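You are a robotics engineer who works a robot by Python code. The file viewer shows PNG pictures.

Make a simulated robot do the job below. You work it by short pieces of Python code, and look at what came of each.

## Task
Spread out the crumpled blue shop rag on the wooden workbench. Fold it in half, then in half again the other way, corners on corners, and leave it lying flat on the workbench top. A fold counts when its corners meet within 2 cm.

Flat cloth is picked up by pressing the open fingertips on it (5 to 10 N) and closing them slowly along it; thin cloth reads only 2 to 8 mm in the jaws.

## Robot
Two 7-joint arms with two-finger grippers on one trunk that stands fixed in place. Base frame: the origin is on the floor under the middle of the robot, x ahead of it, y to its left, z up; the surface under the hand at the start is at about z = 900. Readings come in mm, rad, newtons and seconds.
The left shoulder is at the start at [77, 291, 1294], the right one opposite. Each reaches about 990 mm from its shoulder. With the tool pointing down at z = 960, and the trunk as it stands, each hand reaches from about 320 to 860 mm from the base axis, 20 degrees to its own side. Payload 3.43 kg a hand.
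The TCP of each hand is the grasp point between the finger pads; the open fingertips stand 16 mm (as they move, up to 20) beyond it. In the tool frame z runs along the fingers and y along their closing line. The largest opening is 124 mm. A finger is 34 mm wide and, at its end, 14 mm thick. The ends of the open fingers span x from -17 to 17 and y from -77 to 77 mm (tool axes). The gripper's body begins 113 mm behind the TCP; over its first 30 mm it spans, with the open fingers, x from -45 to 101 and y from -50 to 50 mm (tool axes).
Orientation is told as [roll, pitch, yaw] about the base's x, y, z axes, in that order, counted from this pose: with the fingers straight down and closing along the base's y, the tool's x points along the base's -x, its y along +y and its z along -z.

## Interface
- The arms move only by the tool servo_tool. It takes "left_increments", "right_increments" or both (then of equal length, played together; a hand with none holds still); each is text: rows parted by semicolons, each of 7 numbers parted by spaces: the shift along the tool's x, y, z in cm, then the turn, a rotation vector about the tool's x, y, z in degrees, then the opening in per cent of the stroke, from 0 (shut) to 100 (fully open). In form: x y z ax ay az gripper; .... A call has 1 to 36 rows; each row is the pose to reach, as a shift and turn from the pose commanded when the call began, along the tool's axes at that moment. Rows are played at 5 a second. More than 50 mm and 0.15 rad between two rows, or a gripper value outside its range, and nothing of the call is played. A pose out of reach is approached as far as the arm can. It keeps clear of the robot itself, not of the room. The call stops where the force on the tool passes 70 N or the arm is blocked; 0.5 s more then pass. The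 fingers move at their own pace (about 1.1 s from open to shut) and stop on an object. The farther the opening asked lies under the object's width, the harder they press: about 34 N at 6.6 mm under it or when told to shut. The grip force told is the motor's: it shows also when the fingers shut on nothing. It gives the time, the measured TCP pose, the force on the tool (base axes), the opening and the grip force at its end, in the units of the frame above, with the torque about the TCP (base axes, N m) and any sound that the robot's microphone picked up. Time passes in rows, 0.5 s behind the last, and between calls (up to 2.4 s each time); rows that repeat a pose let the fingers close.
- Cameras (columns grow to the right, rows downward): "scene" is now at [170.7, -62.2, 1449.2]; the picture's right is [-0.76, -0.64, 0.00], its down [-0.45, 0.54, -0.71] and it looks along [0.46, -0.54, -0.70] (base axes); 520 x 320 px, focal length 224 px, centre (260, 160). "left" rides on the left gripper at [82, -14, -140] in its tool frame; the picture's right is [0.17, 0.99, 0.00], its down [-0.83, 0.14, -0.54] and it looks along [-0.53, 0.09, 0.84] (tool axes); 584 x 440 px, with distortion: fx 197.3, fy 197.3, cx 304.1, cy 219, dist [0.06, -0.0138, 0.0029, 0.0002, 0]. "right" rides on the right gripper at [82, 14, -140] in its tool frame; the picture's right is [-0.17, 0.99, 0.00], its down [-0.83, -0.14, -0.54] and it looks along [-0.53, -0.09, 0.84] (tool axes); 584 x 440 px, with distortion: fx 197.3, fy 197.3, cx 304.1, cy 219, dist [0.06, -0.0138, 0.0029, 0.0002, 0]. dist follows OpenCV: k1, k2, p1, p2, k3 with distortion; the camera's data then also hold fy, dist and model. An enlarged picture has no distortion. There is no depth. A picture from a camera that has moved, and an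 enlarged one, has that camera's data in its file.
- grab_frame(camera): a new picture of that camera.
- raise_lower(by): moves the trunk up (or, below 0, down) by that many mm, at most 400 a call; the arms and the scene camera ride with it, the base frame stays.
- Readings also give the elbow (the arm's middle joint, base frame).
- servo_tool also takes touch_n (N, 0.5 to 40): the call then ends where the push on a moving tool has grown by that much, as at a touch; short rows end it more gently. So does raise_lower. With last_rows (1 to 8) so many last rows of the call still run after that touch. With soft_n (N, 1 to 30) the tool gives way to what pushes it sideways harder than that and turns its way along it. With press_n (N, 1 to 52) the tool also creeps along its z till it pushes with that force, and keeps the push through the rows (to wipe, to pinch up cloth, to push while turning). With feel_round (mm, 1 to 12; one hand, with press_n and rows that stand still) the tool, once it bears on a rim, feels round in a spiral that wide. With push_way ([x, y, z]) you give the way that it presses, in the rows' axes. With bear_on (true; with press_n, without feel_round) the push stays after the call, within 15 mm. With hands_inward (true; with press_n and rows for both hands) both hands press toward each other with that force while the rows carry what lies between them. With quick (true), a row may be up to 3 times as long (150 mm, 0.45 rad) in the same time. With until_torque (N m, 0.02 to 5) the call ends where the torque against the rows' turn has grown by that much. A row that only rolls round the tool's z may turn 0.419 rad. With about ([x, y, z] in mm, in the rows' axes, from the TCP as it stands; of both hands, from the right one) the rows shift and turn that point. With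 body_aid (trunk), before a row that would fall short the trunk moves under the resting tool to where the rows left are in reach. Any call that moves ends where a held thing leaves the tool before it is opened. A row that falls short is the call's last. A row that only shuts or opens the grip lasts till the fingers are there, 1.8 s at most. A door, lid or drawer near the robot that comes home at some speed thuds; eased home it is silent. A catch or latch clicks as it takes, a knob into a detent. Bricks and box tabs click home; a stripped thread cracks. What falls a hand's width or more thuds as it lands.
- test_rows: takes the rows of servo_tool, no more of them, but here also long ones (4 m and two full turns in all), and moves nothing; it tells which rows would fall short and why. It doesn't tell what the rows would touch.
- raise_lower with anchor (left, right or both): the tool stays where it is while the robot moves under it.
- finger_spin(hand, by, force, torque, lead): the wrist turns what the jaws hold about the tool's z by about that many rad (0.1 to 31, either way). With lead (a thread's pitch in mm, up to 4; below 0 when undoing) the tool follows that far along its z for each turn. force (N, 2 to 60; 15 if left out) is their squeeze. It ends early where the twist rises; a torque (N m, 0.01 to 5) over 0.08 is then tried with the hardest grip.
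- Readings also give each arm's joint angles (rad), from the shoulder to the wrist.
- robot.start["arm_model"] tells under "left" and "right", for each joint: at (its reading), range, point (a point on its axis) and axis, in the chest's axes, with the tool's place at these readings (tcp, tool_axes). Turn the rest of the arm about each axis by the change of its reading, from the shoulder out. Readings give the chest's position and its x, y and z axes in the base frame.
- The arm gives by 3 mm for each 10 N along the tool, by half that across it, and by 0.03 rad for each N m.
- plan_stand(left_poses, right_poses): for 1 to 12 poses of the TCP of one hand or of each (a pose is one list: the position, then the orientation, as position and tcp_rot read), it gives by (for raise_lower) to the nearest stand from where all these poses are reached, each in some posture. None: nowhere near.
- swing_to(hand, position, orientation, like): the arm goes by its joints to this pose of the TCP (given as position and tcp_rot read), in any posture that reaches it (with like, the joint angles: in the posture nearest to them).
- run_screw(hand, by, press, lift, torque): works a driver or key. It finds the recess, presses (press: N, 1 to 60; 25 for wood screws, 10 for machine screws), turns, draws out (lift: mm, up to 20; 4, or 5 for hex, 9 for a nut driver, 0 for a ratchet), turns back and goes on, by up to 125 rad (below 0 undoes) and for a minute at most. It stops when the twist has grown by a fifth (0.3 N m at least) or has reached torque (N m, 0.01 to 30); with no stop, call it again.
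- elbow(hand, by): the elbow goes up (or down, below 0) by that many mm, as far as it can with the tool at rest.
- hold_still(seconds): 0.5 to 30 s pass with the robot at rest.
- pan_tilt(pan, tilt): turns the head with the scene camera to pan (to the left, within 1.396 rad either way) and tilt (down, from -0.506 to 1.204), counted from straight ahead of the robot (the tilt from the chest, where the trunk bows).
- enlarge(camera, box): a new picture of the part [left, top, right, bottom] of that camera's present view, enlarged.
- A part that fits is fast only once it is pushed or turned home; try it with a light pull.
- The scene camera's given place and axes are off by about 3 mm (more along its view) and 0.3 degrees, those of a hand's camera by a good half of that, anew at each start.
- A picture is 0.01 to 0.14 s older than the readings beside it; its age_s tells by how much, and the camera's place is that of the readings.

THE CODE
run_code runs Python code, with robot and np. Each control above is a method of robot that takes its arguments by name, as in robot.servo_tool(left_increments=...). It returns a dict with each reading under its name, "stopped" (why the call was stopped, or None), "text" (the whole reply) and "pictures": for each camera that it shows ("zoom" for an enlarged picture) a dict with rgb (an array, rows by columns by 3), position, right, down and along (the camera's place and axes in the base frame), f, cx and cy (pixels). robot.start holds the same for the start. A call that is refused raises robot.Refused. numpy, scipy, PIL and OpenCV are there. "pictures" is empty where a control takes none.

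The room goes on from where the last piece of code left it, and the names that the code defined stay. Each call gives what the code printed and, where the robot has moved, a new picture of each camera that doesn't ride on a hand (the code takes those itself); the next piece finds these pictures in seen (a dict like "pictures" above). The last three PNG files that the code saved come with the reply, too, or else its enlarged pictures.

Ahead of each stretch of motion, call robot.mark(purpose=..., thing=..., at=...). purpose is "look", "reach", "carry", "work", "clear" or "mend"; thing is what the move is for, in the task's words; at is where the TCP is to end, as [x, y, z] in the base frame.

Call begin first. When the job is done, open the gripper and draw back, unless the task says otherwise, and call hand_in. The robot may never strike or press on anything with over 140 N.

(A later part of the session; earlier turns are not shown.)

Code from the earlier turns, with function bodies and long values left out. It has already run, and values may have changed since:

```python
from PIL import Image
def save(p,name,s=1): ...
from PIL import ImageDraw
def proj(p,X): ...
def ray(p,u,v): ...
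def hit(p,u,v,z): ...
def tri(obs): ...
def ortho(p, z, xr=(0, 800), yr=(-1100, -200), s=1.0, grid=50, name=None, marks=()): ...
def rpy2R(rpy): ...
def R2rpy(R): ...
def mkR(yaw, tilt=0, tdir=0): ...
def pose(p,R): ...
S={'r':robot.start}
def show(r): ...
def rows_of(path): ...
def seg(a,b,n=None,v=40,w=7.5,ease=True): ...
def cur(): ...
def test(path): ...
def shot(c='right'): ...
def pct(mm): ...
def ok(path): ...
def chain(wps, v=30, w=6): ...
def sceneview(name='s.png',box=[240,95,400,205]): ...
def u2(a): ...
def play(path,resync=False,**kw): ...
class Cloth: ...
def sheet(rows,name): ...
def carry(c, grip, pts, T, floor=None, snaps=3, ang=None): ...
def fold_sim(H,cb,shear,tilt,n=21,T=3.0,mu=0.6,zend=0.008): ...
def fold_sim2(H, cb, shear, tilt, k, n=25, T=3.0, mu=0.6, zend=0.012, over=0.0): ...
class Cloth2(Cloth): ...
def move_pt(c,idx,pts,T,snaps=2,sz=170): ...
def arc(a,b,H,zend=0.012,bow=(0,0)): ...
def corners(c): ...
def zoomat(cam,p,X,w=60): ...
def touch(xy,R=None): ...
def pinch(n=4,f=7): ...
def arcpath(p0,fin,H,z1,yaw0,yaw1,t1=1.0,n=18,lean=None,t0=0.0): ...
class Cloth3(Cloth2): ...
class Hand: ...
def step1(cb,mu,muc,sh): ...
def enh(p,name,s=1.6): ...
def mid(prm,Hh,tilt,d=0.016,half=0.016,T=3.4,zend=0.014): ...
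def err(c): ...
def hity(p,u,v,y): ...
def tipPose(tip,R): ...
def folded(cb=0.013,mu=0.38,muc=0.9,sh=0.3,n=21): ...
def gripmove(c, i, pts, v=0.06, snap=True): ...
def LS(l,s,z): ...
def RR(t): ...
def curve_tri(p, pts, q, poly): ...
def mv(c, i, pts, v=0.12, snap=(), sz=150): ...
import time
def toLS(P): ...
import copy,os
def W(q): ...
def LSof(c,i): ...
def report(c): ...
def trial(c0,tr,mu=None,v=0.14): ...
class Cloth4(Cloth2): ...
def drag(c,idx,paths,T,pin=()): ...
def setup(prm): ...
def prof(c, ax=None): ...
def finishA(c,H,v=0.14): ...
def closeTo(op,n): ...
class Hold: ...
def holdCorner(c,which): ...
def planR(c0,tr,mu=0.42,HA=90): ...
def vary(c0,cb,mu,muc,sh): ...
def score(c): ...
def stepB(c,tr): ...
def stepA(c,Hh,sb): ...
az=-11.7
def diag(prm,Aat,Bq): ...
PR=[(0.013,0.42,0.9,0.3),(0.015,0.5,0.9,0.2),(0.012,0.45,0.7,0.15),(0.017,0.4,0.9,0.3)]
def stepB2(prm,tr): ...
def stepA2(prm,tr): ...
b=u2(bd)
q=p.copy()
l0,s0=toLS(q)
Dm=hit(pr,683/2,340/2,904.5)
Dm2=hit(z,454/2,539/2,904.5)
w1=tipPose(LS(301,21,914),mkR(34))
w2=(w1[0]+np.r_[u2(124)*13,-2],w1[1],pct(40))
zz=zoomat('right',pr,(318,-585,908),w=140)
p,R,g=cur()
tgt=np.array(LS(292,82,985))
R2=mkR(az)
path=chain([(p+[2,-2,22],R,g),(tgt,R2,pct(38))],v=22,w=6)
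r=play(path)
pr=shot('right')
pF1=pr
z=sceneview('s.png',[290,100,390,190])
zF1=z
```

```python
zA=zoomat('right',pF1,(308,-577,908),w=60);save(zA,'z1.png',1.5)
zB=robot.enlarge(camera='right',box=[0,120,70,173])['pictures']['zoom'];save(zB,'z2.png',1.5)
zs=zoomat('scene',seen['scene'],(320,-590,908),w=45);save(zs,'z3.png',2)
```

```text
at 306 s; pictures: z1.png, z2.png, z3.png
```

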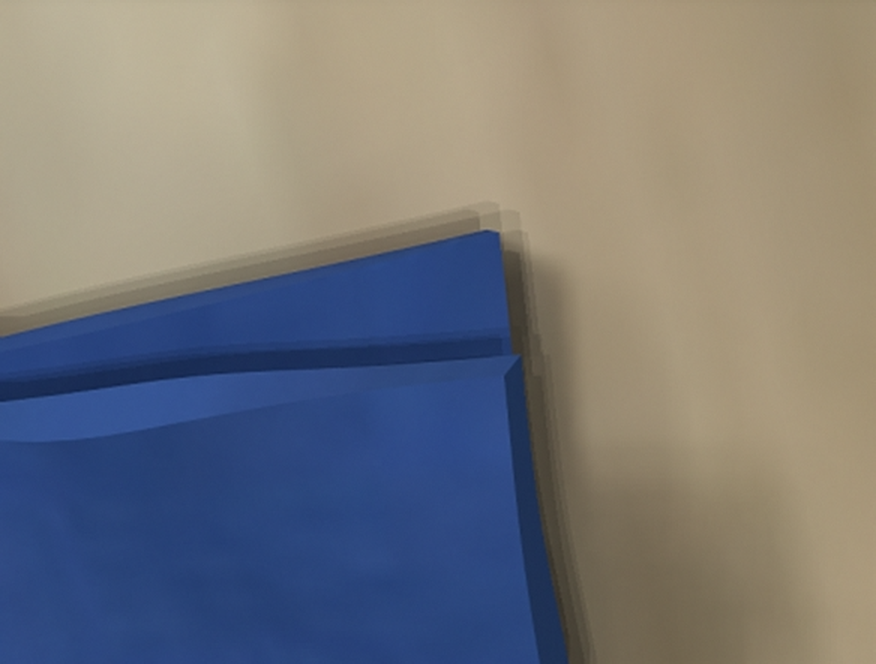

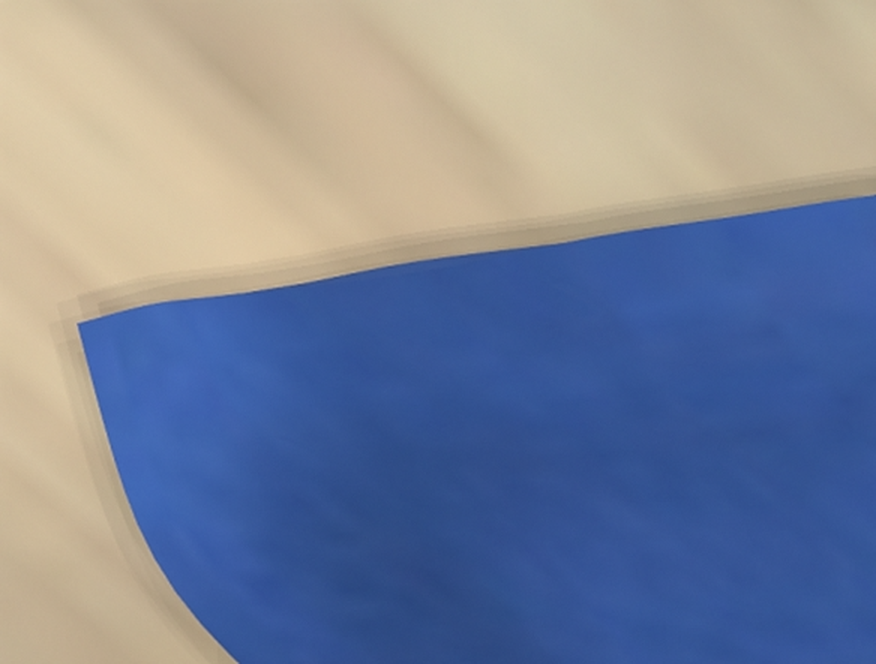

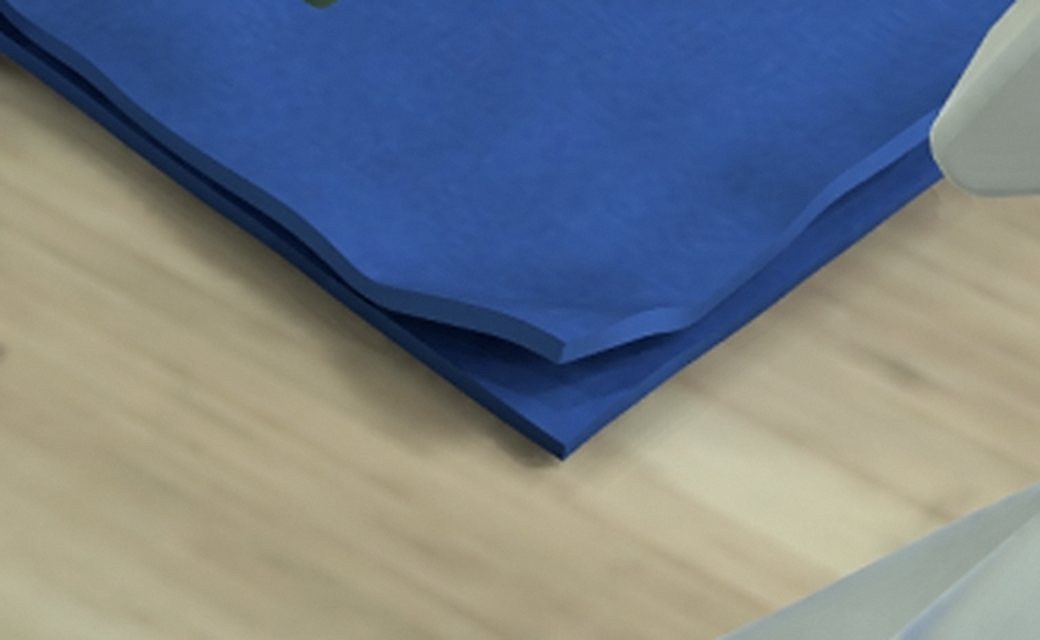

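```python
A3,res=tri([(zA,513/1.5,365/1.5),(zs,563/2,353/2)]);print('A',A3.round(1),res,toLS(A3))
D3,res=tri([(zA,495/1.5,232/1.5),(zs,564/2,452/2)]);print('D',D3.round(1),res,toLS(D3),'dist',np.linalg.norm(A3-D3))
B3,res=tri([(zB,79/1.5,324/1.5),(zF1,832/2,266/2)]);print('B',B3.round(1),res,toLS(B3))
for h in (905,908,912): print(h,toLS(hit(zB,79/1.5,324/1.5,h)),toLS(hit(zF1,832/2,266/2,h)))
for h in (912,918,924): print('farloop',h,toLS(hit(pF1,205/2,529/2,h)),'nearloop',toLS(hit(zF1,209/2,350/2,h-6)))
for tl in (0,15,25,35,45):
    Rt=mkR(az,tl,az+90);P,_,_=tipPose(LS(45,82,925),Rt)
    print(tl,end=' ');test(seg(cur(),(P,Rt,30),n=14))
```

```text
A [ 309.6 -574.4  923.7] [array([-3.8, -7.1]), array([-1.8, -0.7])] [319.3   3.7]
D [ 303.5 -572.1  904.8] [array([-3.1, -5.6]), array([-1.5, -0.5])] [320.2  -2.7] dist 20.006379168415837
B [ 240.  -879.6  907.2] [array([12.4, -1.6]), array([ 0.6, -0.7])] [ 6.3 -2.6]
905 [ 1.5 -2.6] [ 4.8 -1.9]
908 [ 5.7 -2.6] [ 9.1 -3.2]
912 [11.3 -2.7] [14.9 -4.9]
farloop 912 [ -7.8 157.4] nearloop [317.5 156.5]
farloop 918 [  1.2 152.7] nearloop [322.8 152.2]
farloop 924 [ 10.2 148.1] nearloop [328.  147.8]
0 TEST every row is in reach
15 TEST every row is in reach
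25 TEST every row is in reach
35 TEST right hand would fall short: row 13, 14 (row 13: joint 1 at its end (1 is at the shoulder); short by 7.0 mm and 0.017 rad; the last pose is in reach with the trunk moved by -150.0 mm; with body_aid the robot looks for a place from which the rows are in reach)
45 TEST right hand would fall short: row 12, 13, 14 (row 12: joint 1 at its end (1 is at the shoulder); short by 18.0 mm and 0.052 rad; no clear posture reaches the last pose from here; it does with the tool turned by [-0.419, -0.175, -0.262] rad about the base axes; with body_aid the robot looks for a place from which the rows are in reach)
at 306 s; pictures: scene
```

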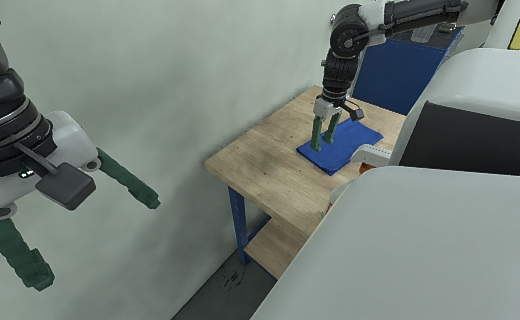

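```python
p,R,g=cur()
q=np.array(LS(288,14,950));q2=np.array(LS(288,14,929))
robot.mark(purpose='work',thing='blue shop rag: press the raised corner flat',at=[float(q2[0]),float(q2[1]),925.])
r=play(chain([(q+[8,-2,6],R,g),(q2+[0,0,10],R,g),(q2,R,g)],v=18))
r=play([(q2,R,g)]*24,press_n=14,resync=True)
pr=shot('right')
zz=zoomat('right',pr,(312,-590,908),w=140);save(zz,'z.png',1.5)
```

```text
t 307.7 pos [312.4, -606.2, 928.9] rot [ -0.1   0.  -11.5] F [-0.6, -0.3, 0.2] open 38.7 grip 0.1 stopped None
  q [0.634, 1.908, -0.654, 2.117, -0.986, 0.044, 2.194] elbow [85.6, -663.4, 1407.6] chest [59.7, -0.4, 1303.5]
   ["right joints allow a turn about the tool's z of: [0.698, -5.236]"]
t 312.6 pos [312.0, -605.9, 924.2] rot [ -0.3  -0.3 -11.5] F [-1.1, -0.2, 14.4] open 38.7 grip 0.1 stopped None
  q [0.628, 1.895, -0.658, 2.11, -0.983, 0.031, 2.189] elbow [89.7, -663.3, 1399.7] chest [58.2, 1.1, 1302.8]
   ["right joints allow a turn about the tool's z of: [0.698, -5.236]"]
at 313 s; pictures: scene, z.png
```

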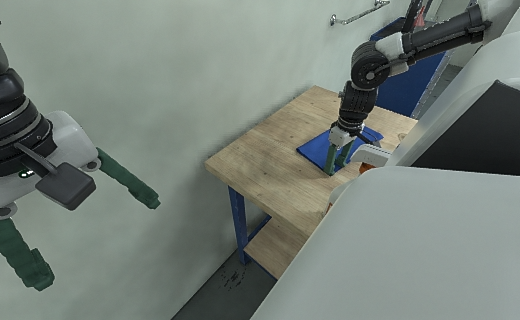

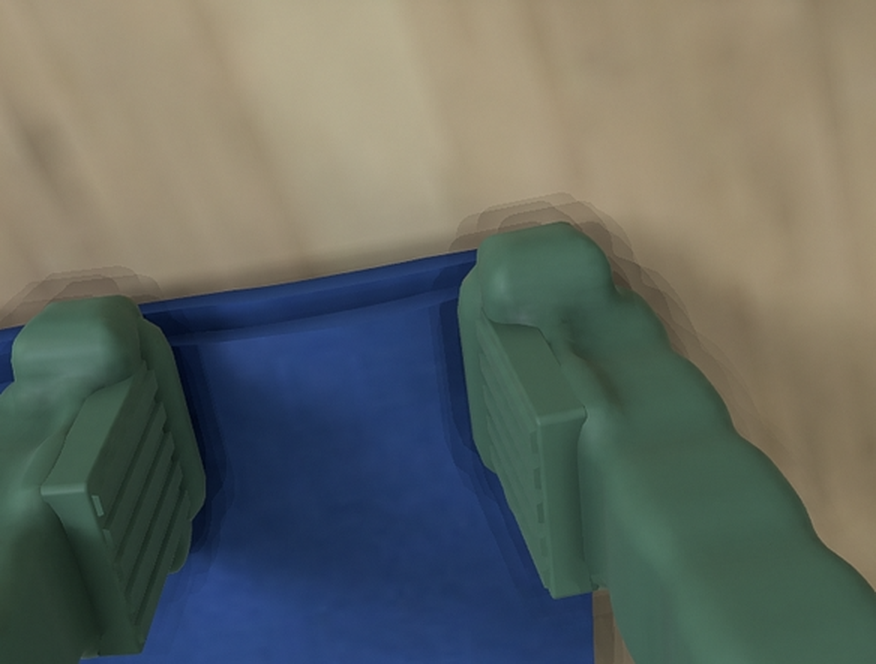

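```python
def folded4(prm):
    c=Cloth4(n=21,L=0.32,c=prm[0],mu=prm[1],muc=prm[2],shear=prm[3]);v=c.uv[:,1];r=0.007;a=0.16-np.pi*r/2;b_=0.16+np.pi*r/2
    c.x[:,1]=np.where(v<a,v,np.where(v>b_,0.32-v,a+r*np.sin((v-a)/r)));c.x[:,2]=np.where(v<a,0,np.where(v>b_,2*r,r-r*np.cos((v-a)/r)));c.run(0.6);return c
F4={prm:folded4(prm) for prm in PR}
class Hold2:
    def __init__(s,c,kind,j0=5):
        s.c=c;s.kind=kind;rows={'up':[0,1,2],'ridge':[0,1,2],'flap':[1,2,3]}[kind];js=[j0-1,j0,j0+1]
        s.idx=np.array([c.id[i,j if lay==0 else 20-j] for lay in (0,1) for i in rows for j in js])
        s.lay=np.repeat([0,1],9);s.row=np.tile(np.repeat([0,1,2],3),2);s.y=c.x[s.idx,1].copy();s.y0=s.y.mean();s.x0=rows[2]*0.016;s.q=np.array([s.x0*1000,s.y0*1000,0,0])
    def pos(s,q,f=1):
        h=0.016;r=s.row
        if s.kind=='up':
            a=f*np.pi/2;X=-(2-r)*h*np.cos(a)+s.lay*0.004*np.sin(a);Z=(2-r)*h*np.sin(a)+s.lay*0.004*np.cos(a)
        else:
            a=f*np.radians(80);X=-(2-r)*h*np.cos(a)+s.lay*(r-1)*0.004*np.sin(a);Z=(r==1)*h*np.sin(a)+s.lay*0.004
        t=np.radians(q[3]);X,Z=X*np.cos(t)+Z*np.sin(t),-X*np.sin(t)+Z*np.cos(t)
        return np.c_[q[0]/1000+X,s.y-s.y0+q[1]/1000,q[2]/1000+Z]
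    def close(s): s.c.run(0.6,s.idx,lambda t:s.pos(s.q,t))
    def go(s,pts,T):
        P=np.vstack([s.q,pts]);tt=np.linspace(0,1,len(P))
        s.c.run(T,s.idx,lambda t:s.pos([np.interp(t,tt,P[:,k]) for k in range(4)]));s.q=P[-1]
def prof2(c):
    I=Image.new('RGB',(150,150),(255,255,255));D=ImageDraw.Draw(I);X=c.x.reshape(21,21,3)*1000
    for k,j in enumerate((0,5,9)):
        for jj,col in ((j,(0,0,0)),(20-j,(255,0,0))): D.line([(5+(p[0]-120)*0.65,45+k*48-p[2]*0.65) for p in X[:,jj]],fill=col)
    return I
def score2(c):
    X=c.x.reshape(21,21,3)*1000;K=np.array([X[0,0],X[0,-1],X[-1,0],X[-1,-1]])
    return dict(dD=np.round(X[0,0,:2]-X[-1,0,:2]).astype(int).tolist(),dA=np.round(X[0,-1,:2]-X[-1,0,:2]).astype(int).tolist(),dF=np.round(X[0,10,:2]-X[-1,10,:2]).astype(int).tolist(),C=np.round(X[-1,0,:2]).astype(int).tolist(),z=int(X[...,2].max()))
def second(prm,kind,Hh,tilt,j0=5,zend=20,T=2.6,over=0):
    c=copy.deepcopy(F4[prm]);H=Hold2(c,kind,j0);H.close();q0=H.q.copy();w=[];ims=[]
    for t in np.linspace(0,1,19)[1:]:
        s_=(1-np.cos(np.pi*t))/2;w.append([q0[0]+(320-2*q0[0]+over)*s_,q0[1],zend*t+Hh*np.sin(np.pi*t),tilt*min(1,t/0.8)])
    w=np.array(w);H.go(w[:12],T*12/18);ims.append(c.draw(150,-0.08,0.4))
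    w[12:,0]+=(c.x[c.id[-1,5],0]-0.32)*1000*np.linspace(0.3,1,6);H.go(w[12:],T/3);ims.append(prof2(c));c.run(0.7);ims+=[c.draw(150,-0.08,0.4),prof2(c)];return c,ims
rows=[];t0=time.time()
for kind in ('up','ridge','flap'):
    row=[]
    for Hh in (70,110):
        c,ims=second(PR[0],kind,Hh,25);row+=ims;print(kind,Hh,score2(c),round(time.time()-t0))
    rows.append(row)
sheet(rows,'sim.png')
```

```text
up 70 {'dD': [-4, -3], 'dA': [10, 4], 'dF': [0, -14], 'C': [320, 0], 'z': 31} 13
up 110 {'dD': [-10, -3], 'dA': [5, 3], 'dF': [-4, -23], 'C': [317, 0], 'z': 33} 27
ridge 70 {'dD': [11, -9], 'dA': [24, 0], 'dF': [22, -16], 'C': [320, 0], 'z': 28} 40
ridge 110 {'dD': [5, -6], 'dA': [20, 4], 'dF': [14, -18], 'C': [318, 0], 'z': 29} 54
flap 70 {'dD': [-64, 1], 'dA': [-47, 4], 'dF': [-33, -18], 'C': [320, 0], 'z': 51} 67
flap 110 {'dD': [-40, 1], 'dA': [25, 17], 'dF': [26, -17], 'C': [316, 0], 'z': 38} 81
at 313 s; pictures: sim.png
```

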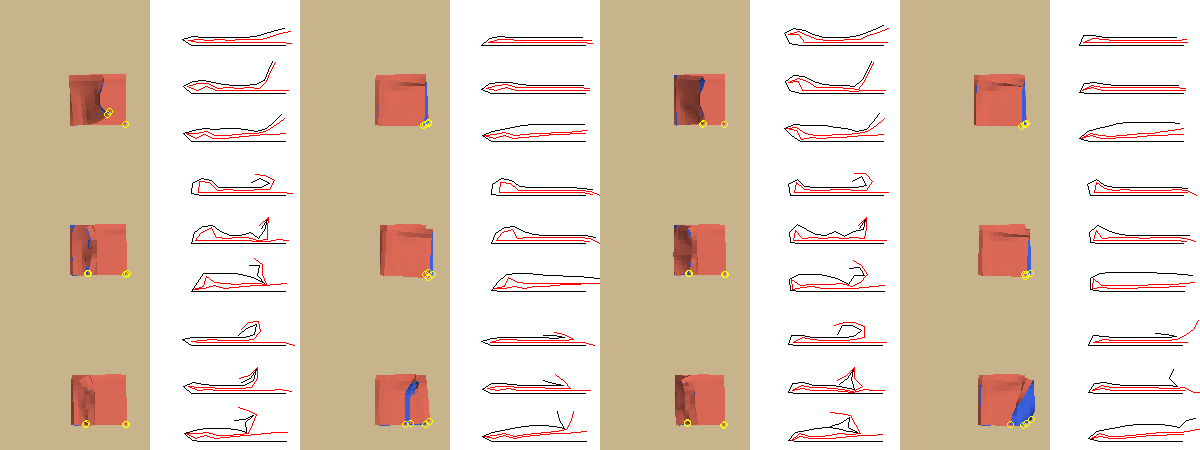

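```python
def folded5(prm,n=17):
    c=Cloth4(n=n,L=0.32,c=prm[0],mu=prm[1],muc=prm[2],shear=prm[3]);c.t=0.0036;v=c.uv[:,1]
    c.x[:,1]=np.where(v<=0.16,v,0.32-v);c.x[:,2]=np.where(v<=0.1601,0,0.005);c.x[abs(v-0.18)<1e-6,2]=0.012;c.run(0.6);return c
class Hold3(Hold2):
    def __init__(s,c,kind,js):
        s.c=c;s.kind=kind;n=c.n;m=len(js)
        s.idx=np.array([c.id[i,j if lay==0 else n-1-j] for lay in (0,1) for i in (0,1,2) for j in js])
        s.lay=np.repeat([0,1],3*m);s.row=np.tile(np.repeat([0,1,2],m),2);s.y=c.x[s.idx,1].copy();s.y0=s.y.mean();s.q=np.array([2*c.h*1000,s.y0*1000,0,0])
    def pos(s,q,f=1):
        h=s.c.h;r=s.row;t_=0.0036
        if s.kind=='up':
            a=f*np.pi/2;X=-(2-r)*h*np.cos(a)+s.lay*t_*np.sin(a);Z=(2-r)*h*np.sin(a)+s.lay*t_*np.cos(a)
        else:
            a=f*np.radians(83);X=-(2-r)*h*np.cos(a)+s.lay*(r-1)*t_*np.sin(a);Z=(r==1)*h*np.sin(a)+s.lay*t_
        t=np.radians(q[3]);X,Z=X*np.cos(t)+Z*np.sin(t),-X*np.sin(t)+Z*np.cos(t)
        return np.c_[q[0]/1000+X,s.y-s.y0+q[1]/1000,q[2]/1000+Z]
def prof2(c):
    n=c.n;I=Image.new('RGB',(150,150),(255,255,255));D=ImageDraw.Draw(I);X=c.x.reshape(n,n,3)*1000
    for k,j in enumerate((0,n//4,n//2-1)):
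        for jj,col in ((j,(0,0,0)),(n-1-j,(255,0,0))): D.line([(5+(p[0]-120)*0.65,45+k*48-p[2]*0.65) for p in X[:,jj]],fill=col)
    return I
def score2(c):
    n=c.n;X=c.x.reshape(n,n,3)*1000;f=lambda a:np.round(a).astype(int).tolist()
    return dict(dD=f(X[0,0,:2]-X[-1,0,:2]),dA=f(X[0,-1,:2]-X[-1,0,:2]),dF=f(X[0,n//2,:2]-X[-1,n//2,:2]),C=f(X[-1,0,:2]),z=int(X[...,2].max()))
F5={prm:folded5(prm) for prm in PR}
def second(prm,kind,Hh,tilt,js=(3,4,5),zend=22,T=2.6,over=0):
    c=copy.deepcopy(F5[prm]);H=Hold3(c,kind,js);H.close();q0=H.q.copy();w=[];ims=[]
    for t in np.linspace(0,1,19)[1:]:
        s_=(1-np.cos(np.pi*t))/2;w.append([q0[0]+(320-2*q0[0]+over)*s_,q0[1],zend*t+Hh*np.sin(np.pi*t),tilt*min(1,t/0.8)])
    w=np.array(w);H.go(w[:12],T*12/18)
    w[12:,0]+=(c.x[c.id[-1,4],0]-0.32)*1000*np.linspace(0.3,1,6);H.go(w[12:],T/3);ims.append(prof2(c));c.run(0.7);ims+=[c.draw(150,0.1,0.4) if 0 else c.draw(150,-0.05,0.37),prof2(c)];return c,ims
rows=[];t0=time.time()
for Hh,js,ze in [(70,(3,4,5),22),(100,(3,4,5),22),(100,(3,4,5),40),(100,(4,5),22),(100,(2,3,4),22)]:
    row=[]
    for prm in PR[:3]:
        c,ims=second(prm,'ridge',Hh,25,js,ze,over=-8);row+=ims;print(Hh,js,ze,score2(c),round(time.time()-t0))
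    rows.append(row)
sheet(rows,'sim.png')
```

```text
70 (3, 4, 5) 22 {'dD': [-70, -2], 'dA': [-46, -5], 'dF': [-54, -7], 'C': [320, 0], 'z': 30} 8
70 (3, 4, 5) 22 {'dD': [-6, -3], 'dA': [9, 4], 'dF': [-3, -11], 'C': [320, 0], 'z': 33} 17
70 (3, 4, 5) 22 {'dD': [-2, -13], 'dA': [11, -6], 'dF': [12, -17], 'C': [320, 0], 'z': 36} 26
100 (3, 4, 5) 22 {'dD': [-6, -4], 'dA': [10, 5], 'dF': [-4, -13], 'C': [318, -1], 'z': 35} 36
100 (3, 4, 5) 22 {'dD': [-5, -3], 'dA': [11, 5], 'dF': [-3, -12], 'C': [320, 0], 'z': 35} 46
100 (3, 4, 5) 22 {'dD': [-5, -3], 'dA': [11, 3], 'dF': [-3, -9], 'C': [319, 0], 'z': 30} 57
100 (3, 4, 5) 40 {'dD': [32, -6], 'dA': [47, 4], 'dF': [39, -11], 'C': [317, 0], 'z': 22} 67
100 (3, 4, 5) 40 {'dD': [-80, 0], 'dA': [-61, -2], 'dF': [-81, -7], 'C': [319, 0], 'z': 30} 77
100 (3, 4, 5) 40 {'dD': [-12, -4], 'dA': [9, 6], 'dF': [-3, -10], 'C': [318, 0], 'z': 26} 89
100 (4, 5) 22 {'dD': [-5, -3], 'dA': [11, 6], 'dF': [-4, -13], 'C': [319, -1], 'z': 36} 103
100 (4, 5) 22 {'dD': [-5, -2], 'dA': [11, 5], 'dF': [-4, -12], 'C': [320, 0], 'z': 35} 116
100 (4, 5) 22 {'dD': [-5, -3], 'dA': [10, 3], 'dF': [-3, -8], 'C': [320, 0], 'z': 30} 128
100 (2, 3, 4) 22 {'dD': [-6, -4], 'dA': [10, 5], 'dF': [-4, -13], 'C': [319, 0], 'z': 35} 138
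100 (2, 3, 4) 22 {'dD': [-6, -3], 'dA': [10, 4], 'dF': [-3, -11], 'C': [320, 0], 'z': 34} 146
100 (2, 3, 4) 22 {'dD': [-5, -3], 'dA': [10, 2], 'dF': [-3, -8], 'C': [320, 0], 'z': 30} 156
at 313 s; pictures: sim.png
```

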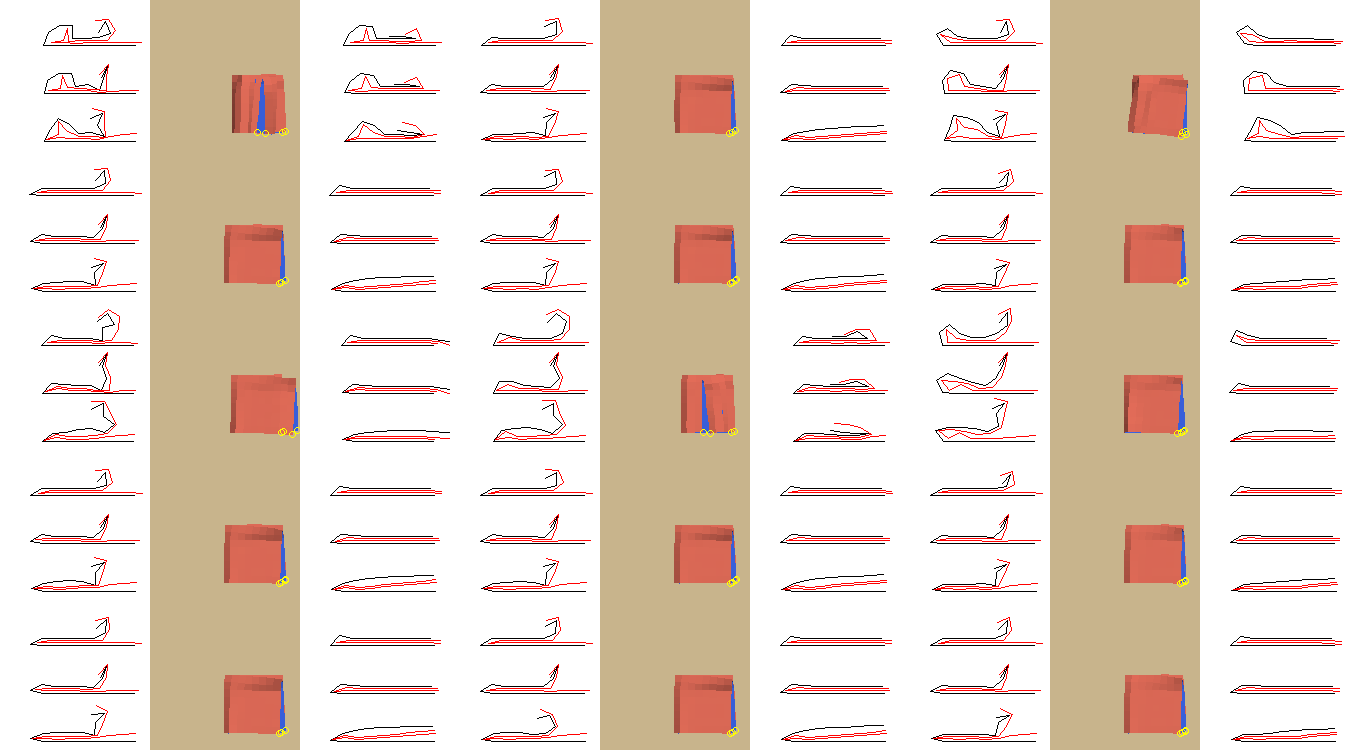

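```python
p,R,g=cur()
tgt=np.array(LS(297,80,945))
robot.mark(purpose='reach',thing='blue shop rag: middle of the near end',at=[float(tgt[0]),float(tgt[1]),925.])
r=play(chain([(np.r_[p[:2],942],R,g),(np.array(LS(292,45,952)),R,pct(33)),(tgt,R,pct(27))],v=18))
pr=shot('right');save(pr,'r.png',2);pF2=pr
zA=zoomat('right',pr,(308,-577,908),w=70);save(zA,'z1.png',1.5)
zs=zoomat('scene',robot.grab_frame(camera='scene')['pictures']['scene'],(320,-590,908),w=45);save(zs,'z3.png',2)
```

```text
t 314.3 pos [377.8, -610.3, 943.3] rot [ -0.1  -0.1 -11.7] F [-0.4, -0.3, -0.5] open 27.1 grip 0.0 stopped None
  q [0.262, 1.803, -0.117, 1.95, -1.175, 0.087, 2.187] elbow [123.8, -667.1, 1371.8] chest [58.4, -0.2, 1306.3]
   ["right joints allow a turn about the tool's z of: [0.873, -5.411]"]
at 314 s; pictures: scene, r.png, z1.png, z3.png
```

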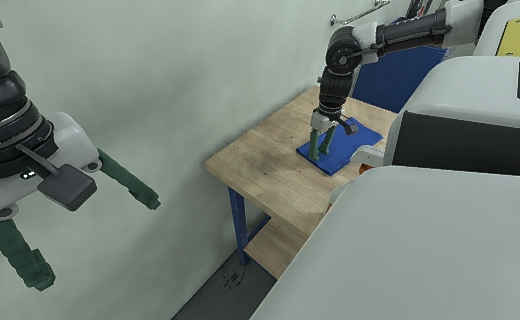

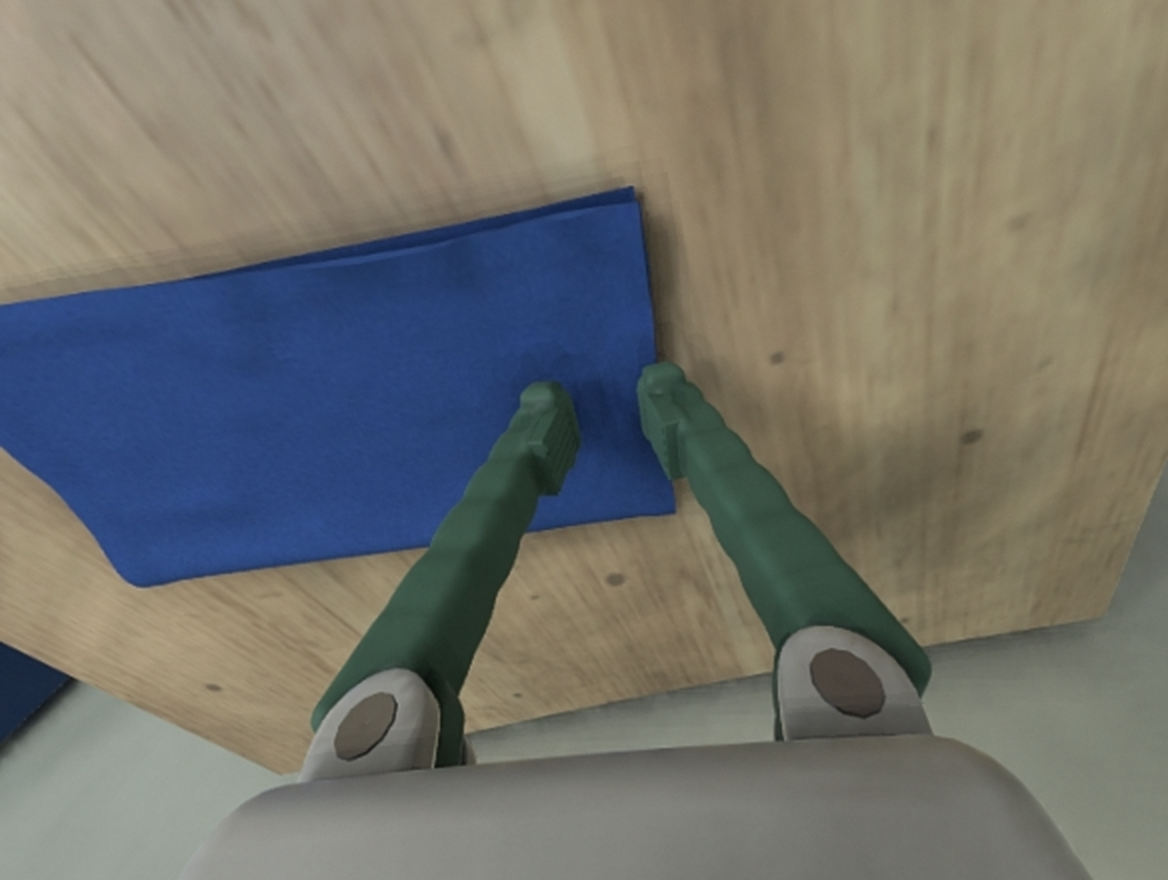

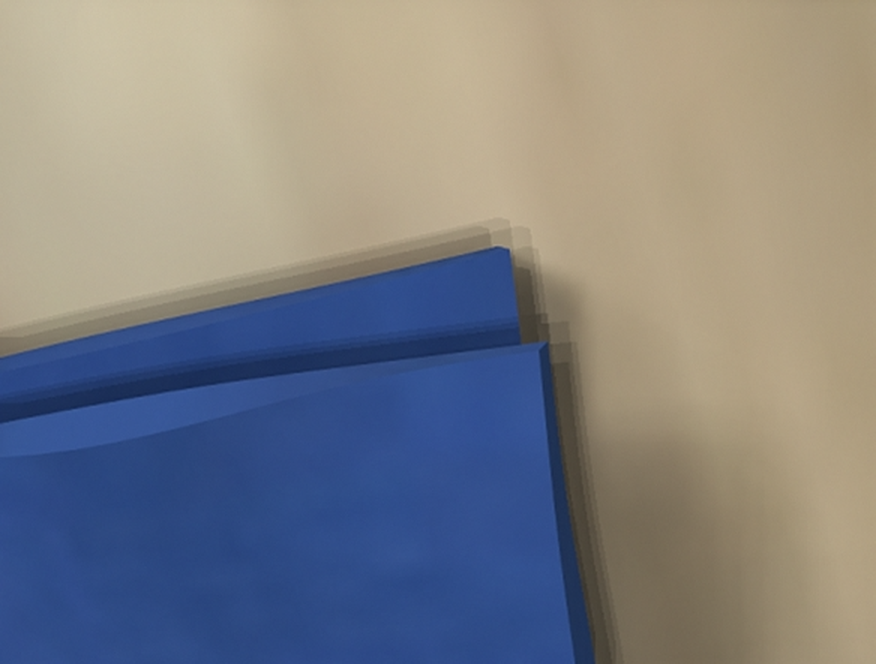

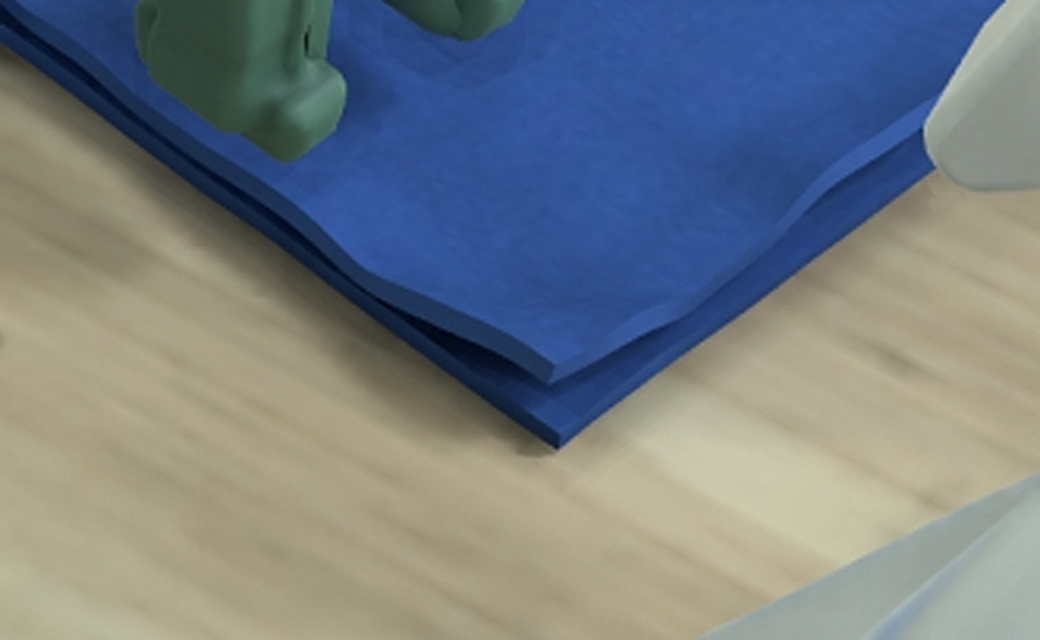

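```python
A3,res=tri([(zA,544/1.5,346/1.5),(zs,552/2,372/2)]);print('A',A3.round(1),res,toLS(A3))
D3,res=tri([(zA,505/1.5,248/1.5),(zs,559/2,441/2)]);print('D',D3.round(1),res,toLS(D3),'dist',np.linalg.norm(A3-D3))
for uv in [(645,260),(654,320),(656,355),(675,512)]: print(toLS(hit(pF2,uv[0]/2,uv[1]/2,909)))
print(toLS(S['r']['right_position']))
```

```text
A [ 309.2 -572.6  918.3] [array([ -6.9, -13.5]), array([-3.2, -1.4])] [320.9   2.9]
D [ 304.3 -572.5  904.1] [array([ -6.8, -12.6]), array([-3.2, -1.3])] [320.   -1.8] dist 14.958256154013334
[321.8  24.2]
[322.9  48.5]
[322.2  64.4]
[323.  162.5]
[297.9  77.8]
at 314 s; pictures: none, as the robot has not moved
```

```python
xy=np.array(LS(298,80,0))[:2]
p,R,g=cur()
r=play(seg(cur(),(np.r_[xy,932],R,g),n=2,ease=False)+seg((np.r_[xy,932],R,g),(np.r_[xy,920],R,g),n=3,ease=False),touch_n=3)
robot.mark(purpose='work',thing='blue shop rag: pinch both layers at the near end',at=[float(xy[0]),float(xy[1]),924.])
r=pinch(n=5,f=8)
w=tipPose(LS(293,80,935),mkR(az))
robot.mark(purpose='work',thing='blue shop rag: second fold',at=[float(v) for v in w[0]])
r=play(seg(cur(),w,n=3))
pr=shot('right');save(pr,'r.png',2)
z=sceneview('s.png',[290,125,350,185])
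zz=zoomat('right',pr,LS(298,60,925),w=170);save(zz,'z.png',1.5)
```

```text
t 316.0 pos [378.4, -609.4, 925.5] rot [  0.1  -0.2 -11.7] F [-0.2, -0.2, 1.9] open 27.1 grip 0.2 stopped stopped in row 5 (right hand): the force on the tool changed by as much as was asked; the commanded pose now lies on the row's line, as far along as the tool got
  q [0.19, 1.778, -0.079, 1.939, -1.15, 0.054, 2.18] elbow [129.6, -669.0, 1360.9] chest [58.0, -0.1, 1306.1]
   ["right joints allow a turn about the tool's z of: [0.873, -5.411]", "stopped in row 5 (right hand): the force on the tool changed by as much as was asked; the commanded pose now lies on the row's line, as far along as the tool got"]
t 323.7 pos [378.5, -609.8, 922.3] rot [  0.2  -0.2 -11.7] F [-0.6, 1.1, 9.4] open 7.1 grip 13.3 stopped None
  q [0.164, 1.775, -0.063, 1.929, -1.143, 0.052, 2.173] elbow [134.7, -669.1, 1354.8] chest [58.5, 0.2, 1304.9]
   ["right joints allow a turn about the tool's z of: [0.873, -5.411]"]
t 324.7 pos [375.8, -615.5, 955.5] rot [  0.2  -0.1 -11.9] F [0.1, -0.2, -0.8] open 7.1 grip 11.6 stopped None
  q [0.346, 1.81, -0.176, 1.95, -1.192, 0.11, 2.171] elbow [120.6, -666.4, 1376.0] chest [58.6, 0.6, 1303.8]
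   ["right joints allow a turn about the tool's z of: [0.873, -5.411]"]
at 325 s; pictures: scene, r.png, s.png, z.png
```

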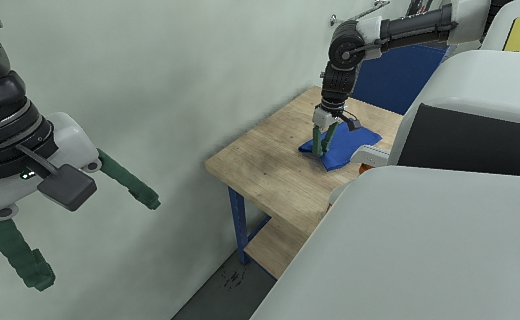

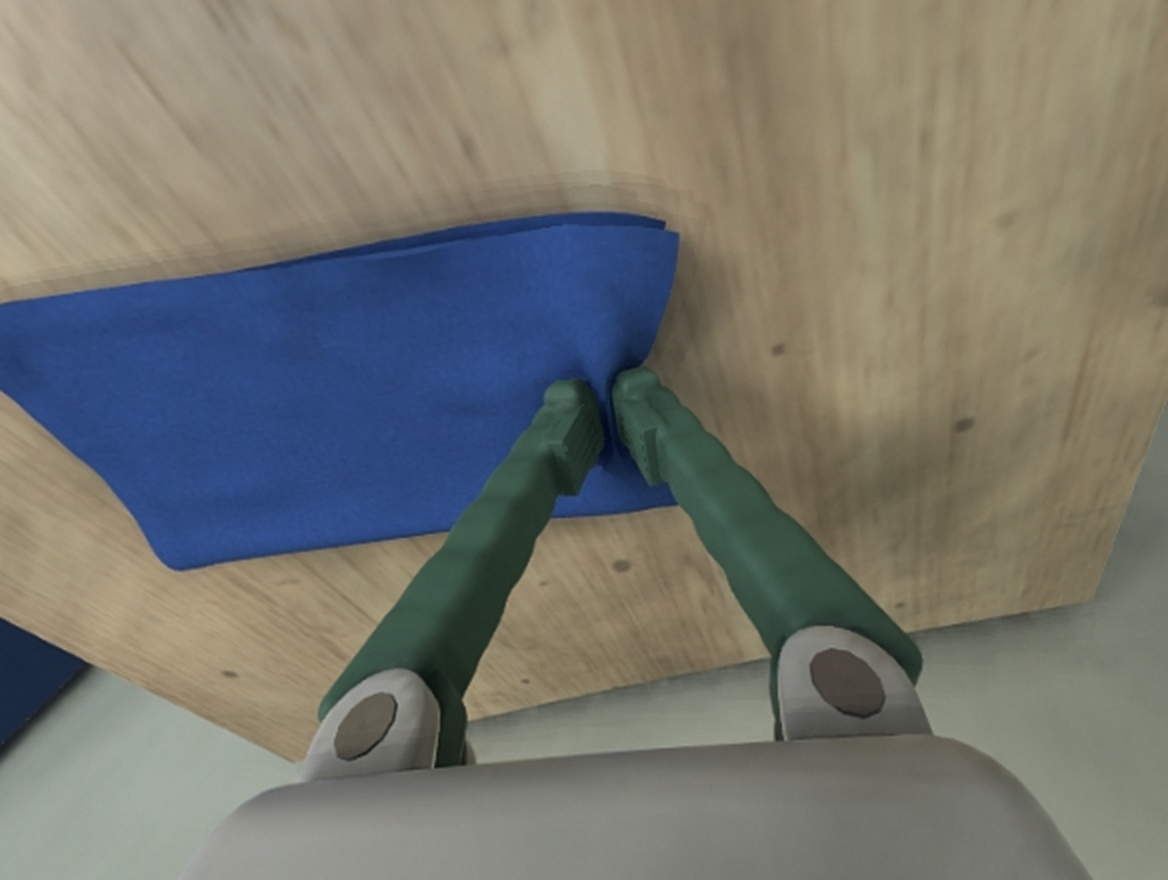

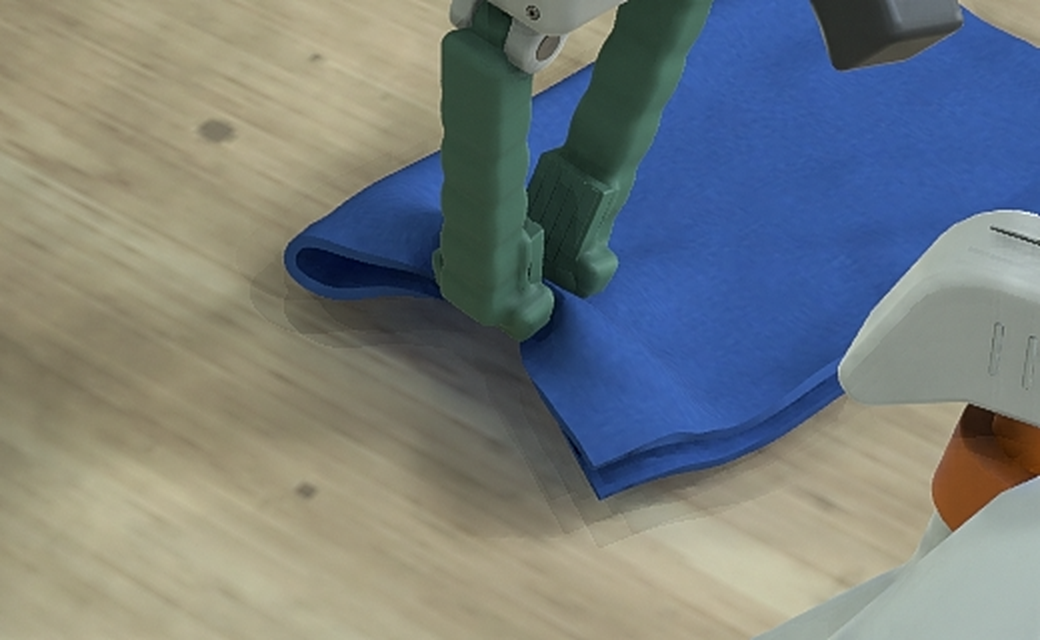

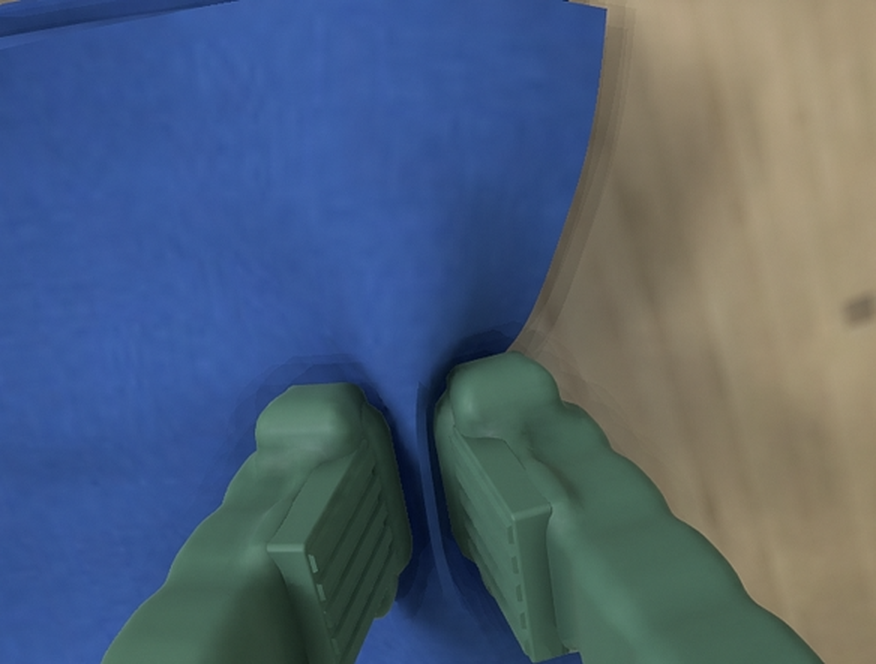

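```python
z=sceneview('s.png',[330,105,390,165]);zF3=z
PR2=[(0.014,0.42,0.9,0.04),(0.017,0.42,0.9,0.04),(0.015,0.42,0.9,0.1)]
for prm in PR2: F5[prm]=folded5(prm)
rows=[];t0=time.time()
for Hh,ze,tl in [(80,16,25),(100,16,25),(120,16,25),(100,16,0)]:
    row=[]
    for prm in PR2:
        c,ims=second(prm,'ridge',Hh,tl,(3,4,5),ze,over=-8);row+=ims;print(Hh,ze,tl,score2(c),round(time.time()-t0))
    rows.append(row)
sheet(rows,'sim.png')
```

```text
80 16 25 {'dD': [-6, 2], 'dA': [9, 3], 'dF': [-3, 2], 'C': [320, 0], 'z': 13} 10
80 16 25 {'dD': [-6, 3], 'dA': [9, 3], 'dF': [-3, 2], 'C': [320, 0], 'z': 13} 21
80 16 25 {'dD': [-7, -3], 'dA': [8, 1], 'dF': [-3, -5], 'C': [320, 0], 'z': 22} 34
100 16 25 {'dD': [-5, 2], 'dA': [10, 2], 'dF': [-2, 2], 'C': [320, 0], 'z': 12} 47
100 16 25 {'dD': [-5, 2], 'dA': [9, 2], 'dF': [-2, 2], 'C': [320, 0], 'z': 13} 55
100 16 25 {'dD': [-7, -3], 'dA': [8, 0], 'dF': [-3, -5], 'C': [320, 0], 'z': 22} 65
120 16 25 {'dD': [-16, -1], 'dA': [8, 4], 'dF': [-6, -3], 'C': [316, 0], 'z': 21} 74
120 16 25 {'dD': [-16, 0], 'dA': [8, 6], 'dF': [-7, -2], 'C': [316, 0], 'z': 22} 87
120 16 25 {'dD': [-63, -5], 'dA': [-55, -4], 'dF': [-95, -11], 'C': [314, 0], 'z': 29} 98
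100 16 0 {'dD': [-88, 3], 'dA': [-69, 1], 'dF': [-79, 0], 'C': [320, 0], 'z': 20} 108
100 16 0 {'dD': [-88, 2], 'dA': [9, 5], 'dF': [-26, -32], 'C': [320, 0], 'z': 42} 116
100 16 0 {'dD': [-87, 1], 'dA': [-55, -2], 'dF': [-79, -5], 'C': [320, 0], 'z': 27} 126
at 325 s; pictures: s.png, sim.png
```

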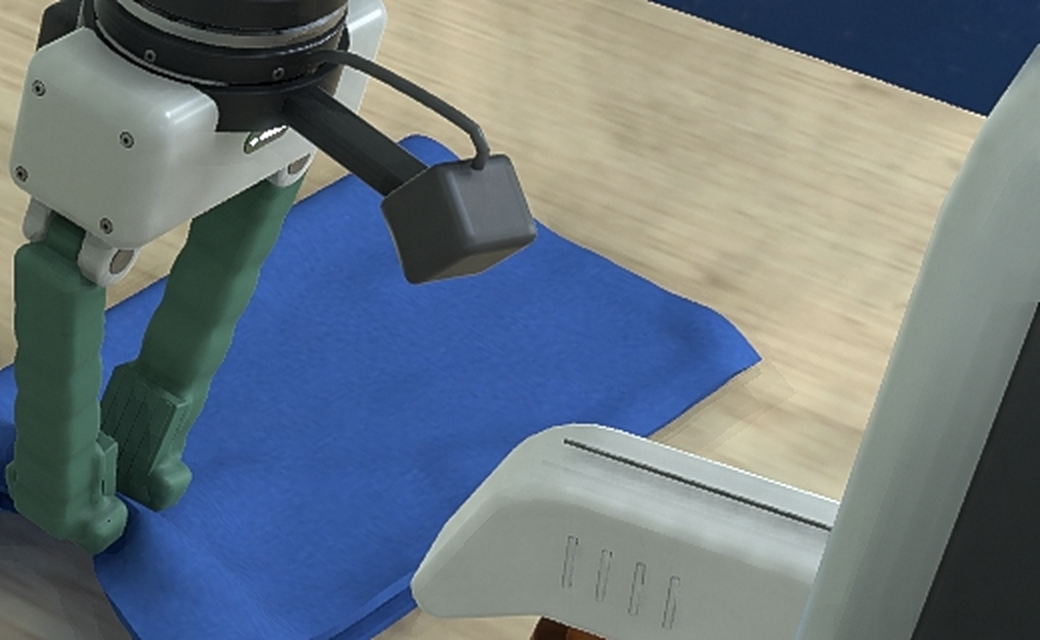

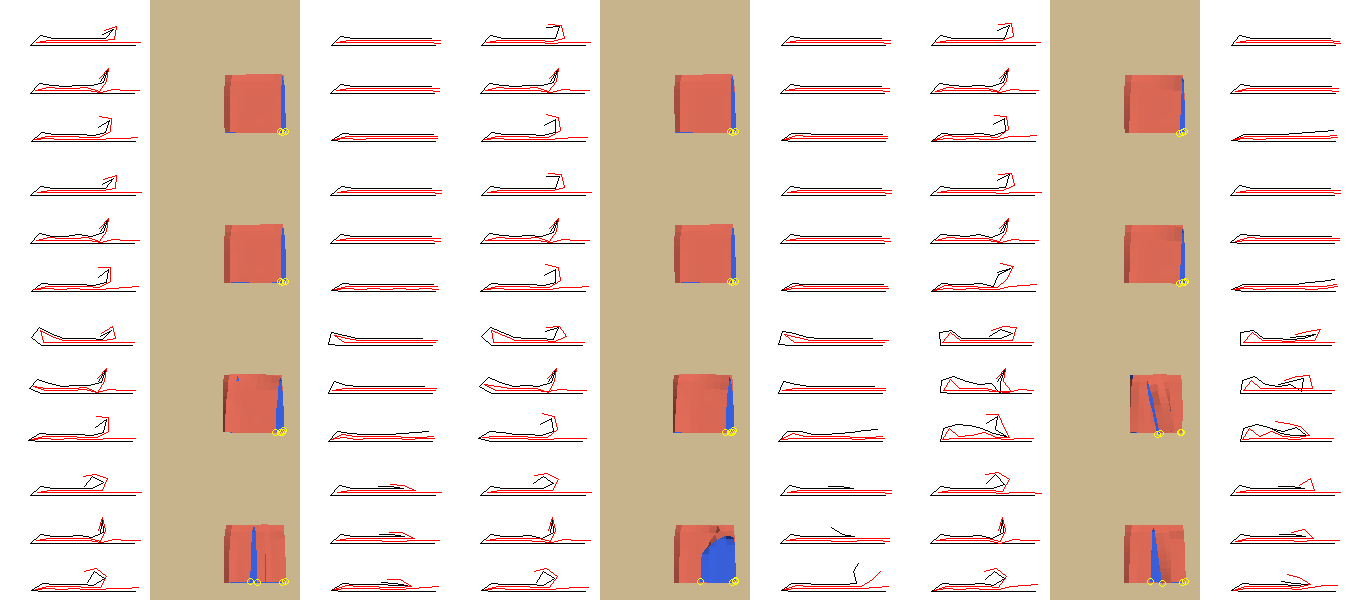

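```python
print('B scene',toLS(hit(zF3,761/2,359/2,905)),'(was [4.8,-1.9])')
def arc(l_end,tilt_end,H=90,s_end=80,zend=924,ts=None):
    out=[];l0=298
    for t in ts:
        s_=(1-np.cos(np.pi*t))/2;l=l0+(l_end-l0)*s_;zz_=908+(zend-908)*t+H*np.sin(np.pi*t)
        out.append(tipPose(LS(l,80+(s_end-80)*t,zz_),mkR(az,tilt_end*min(1,t/0.8),az+90)))
    return out
for tl in (28,31,34):
    w=arc(48,tl,ts=np.linspace(0.2,1,9));path=chain(w,v=24,w=5);print(tl,len(path),end=' ');test(path)
```

```text
B scene [12.5 -2.4] (was [4.8,-1.9])
28 16 TEST every row is in reach
31 16 TEST right hand would fall short: row 16 (row 16: joint 1 at its end (1 is at the shoulder); short by 14.0 mm and 0.0 rad; the last pose is in reach with the trunk moved by -50.0 mm; with body_aid the robot looks for a place from which the rows are in reach)
34 16 TEST right hand would fall short: row 14, 15, 16 (row 14: joint 1 at its end (1 is at the shoulder); short by 5.0 mm and 0.0 rad; the last pose is in reach with the trunk moved by -100.0 mm; with body_aid the robot looks for a place from which the rows are in reach)
at 325 s; pictures: scene
```

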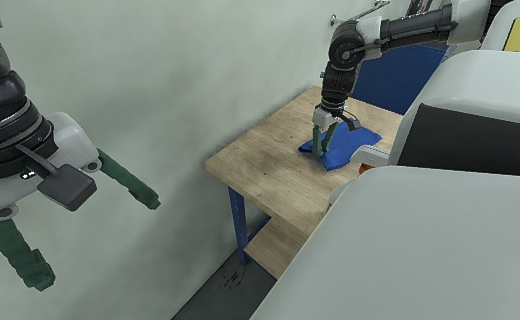

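```python
wall=arc(54,30,ts=[0.2,0.3,0.4,0.5,0.6,0.7,0.8,0.87,0.94,1.0]);test(chain(wall,v=24,w=5))
w=wall[:8]
robot.mark(purpose='work',thing='blue shop rag: second fold, near end onto far end',at=[float(v) for v in w[-1][0]])
r=play(chain(w,v=22,w=5))
pr=shot('right');save(pr,'r.png',2);pG1=pr
z=sceneview('s.png',[315,105,395,170]);zG1=z
ortho(pr,906,xr=(200,500),yr=(-950,-650),s=3,name='o.png')
```

```text
TEST every row is in reach
t 328.1 pos [329.1, -849.0, 974.5] rot [ 29.8   0.  -11.7] F [0.5, 0.6, -0.3] open 5.1 grip 6.2 stopped None
  q [-0.644, 1.888, -0.134, 0.585, -0.429, 1.569, 1.738] elbow [195.7, -658.0, 1314.6] chest [60.5, 0.3, 1300.8]
   ["right joints allow a turn about the tool's z of: [1.571, -5.76]"]
at 328 s; pictures: scene, r.png, s.png, o.png
```

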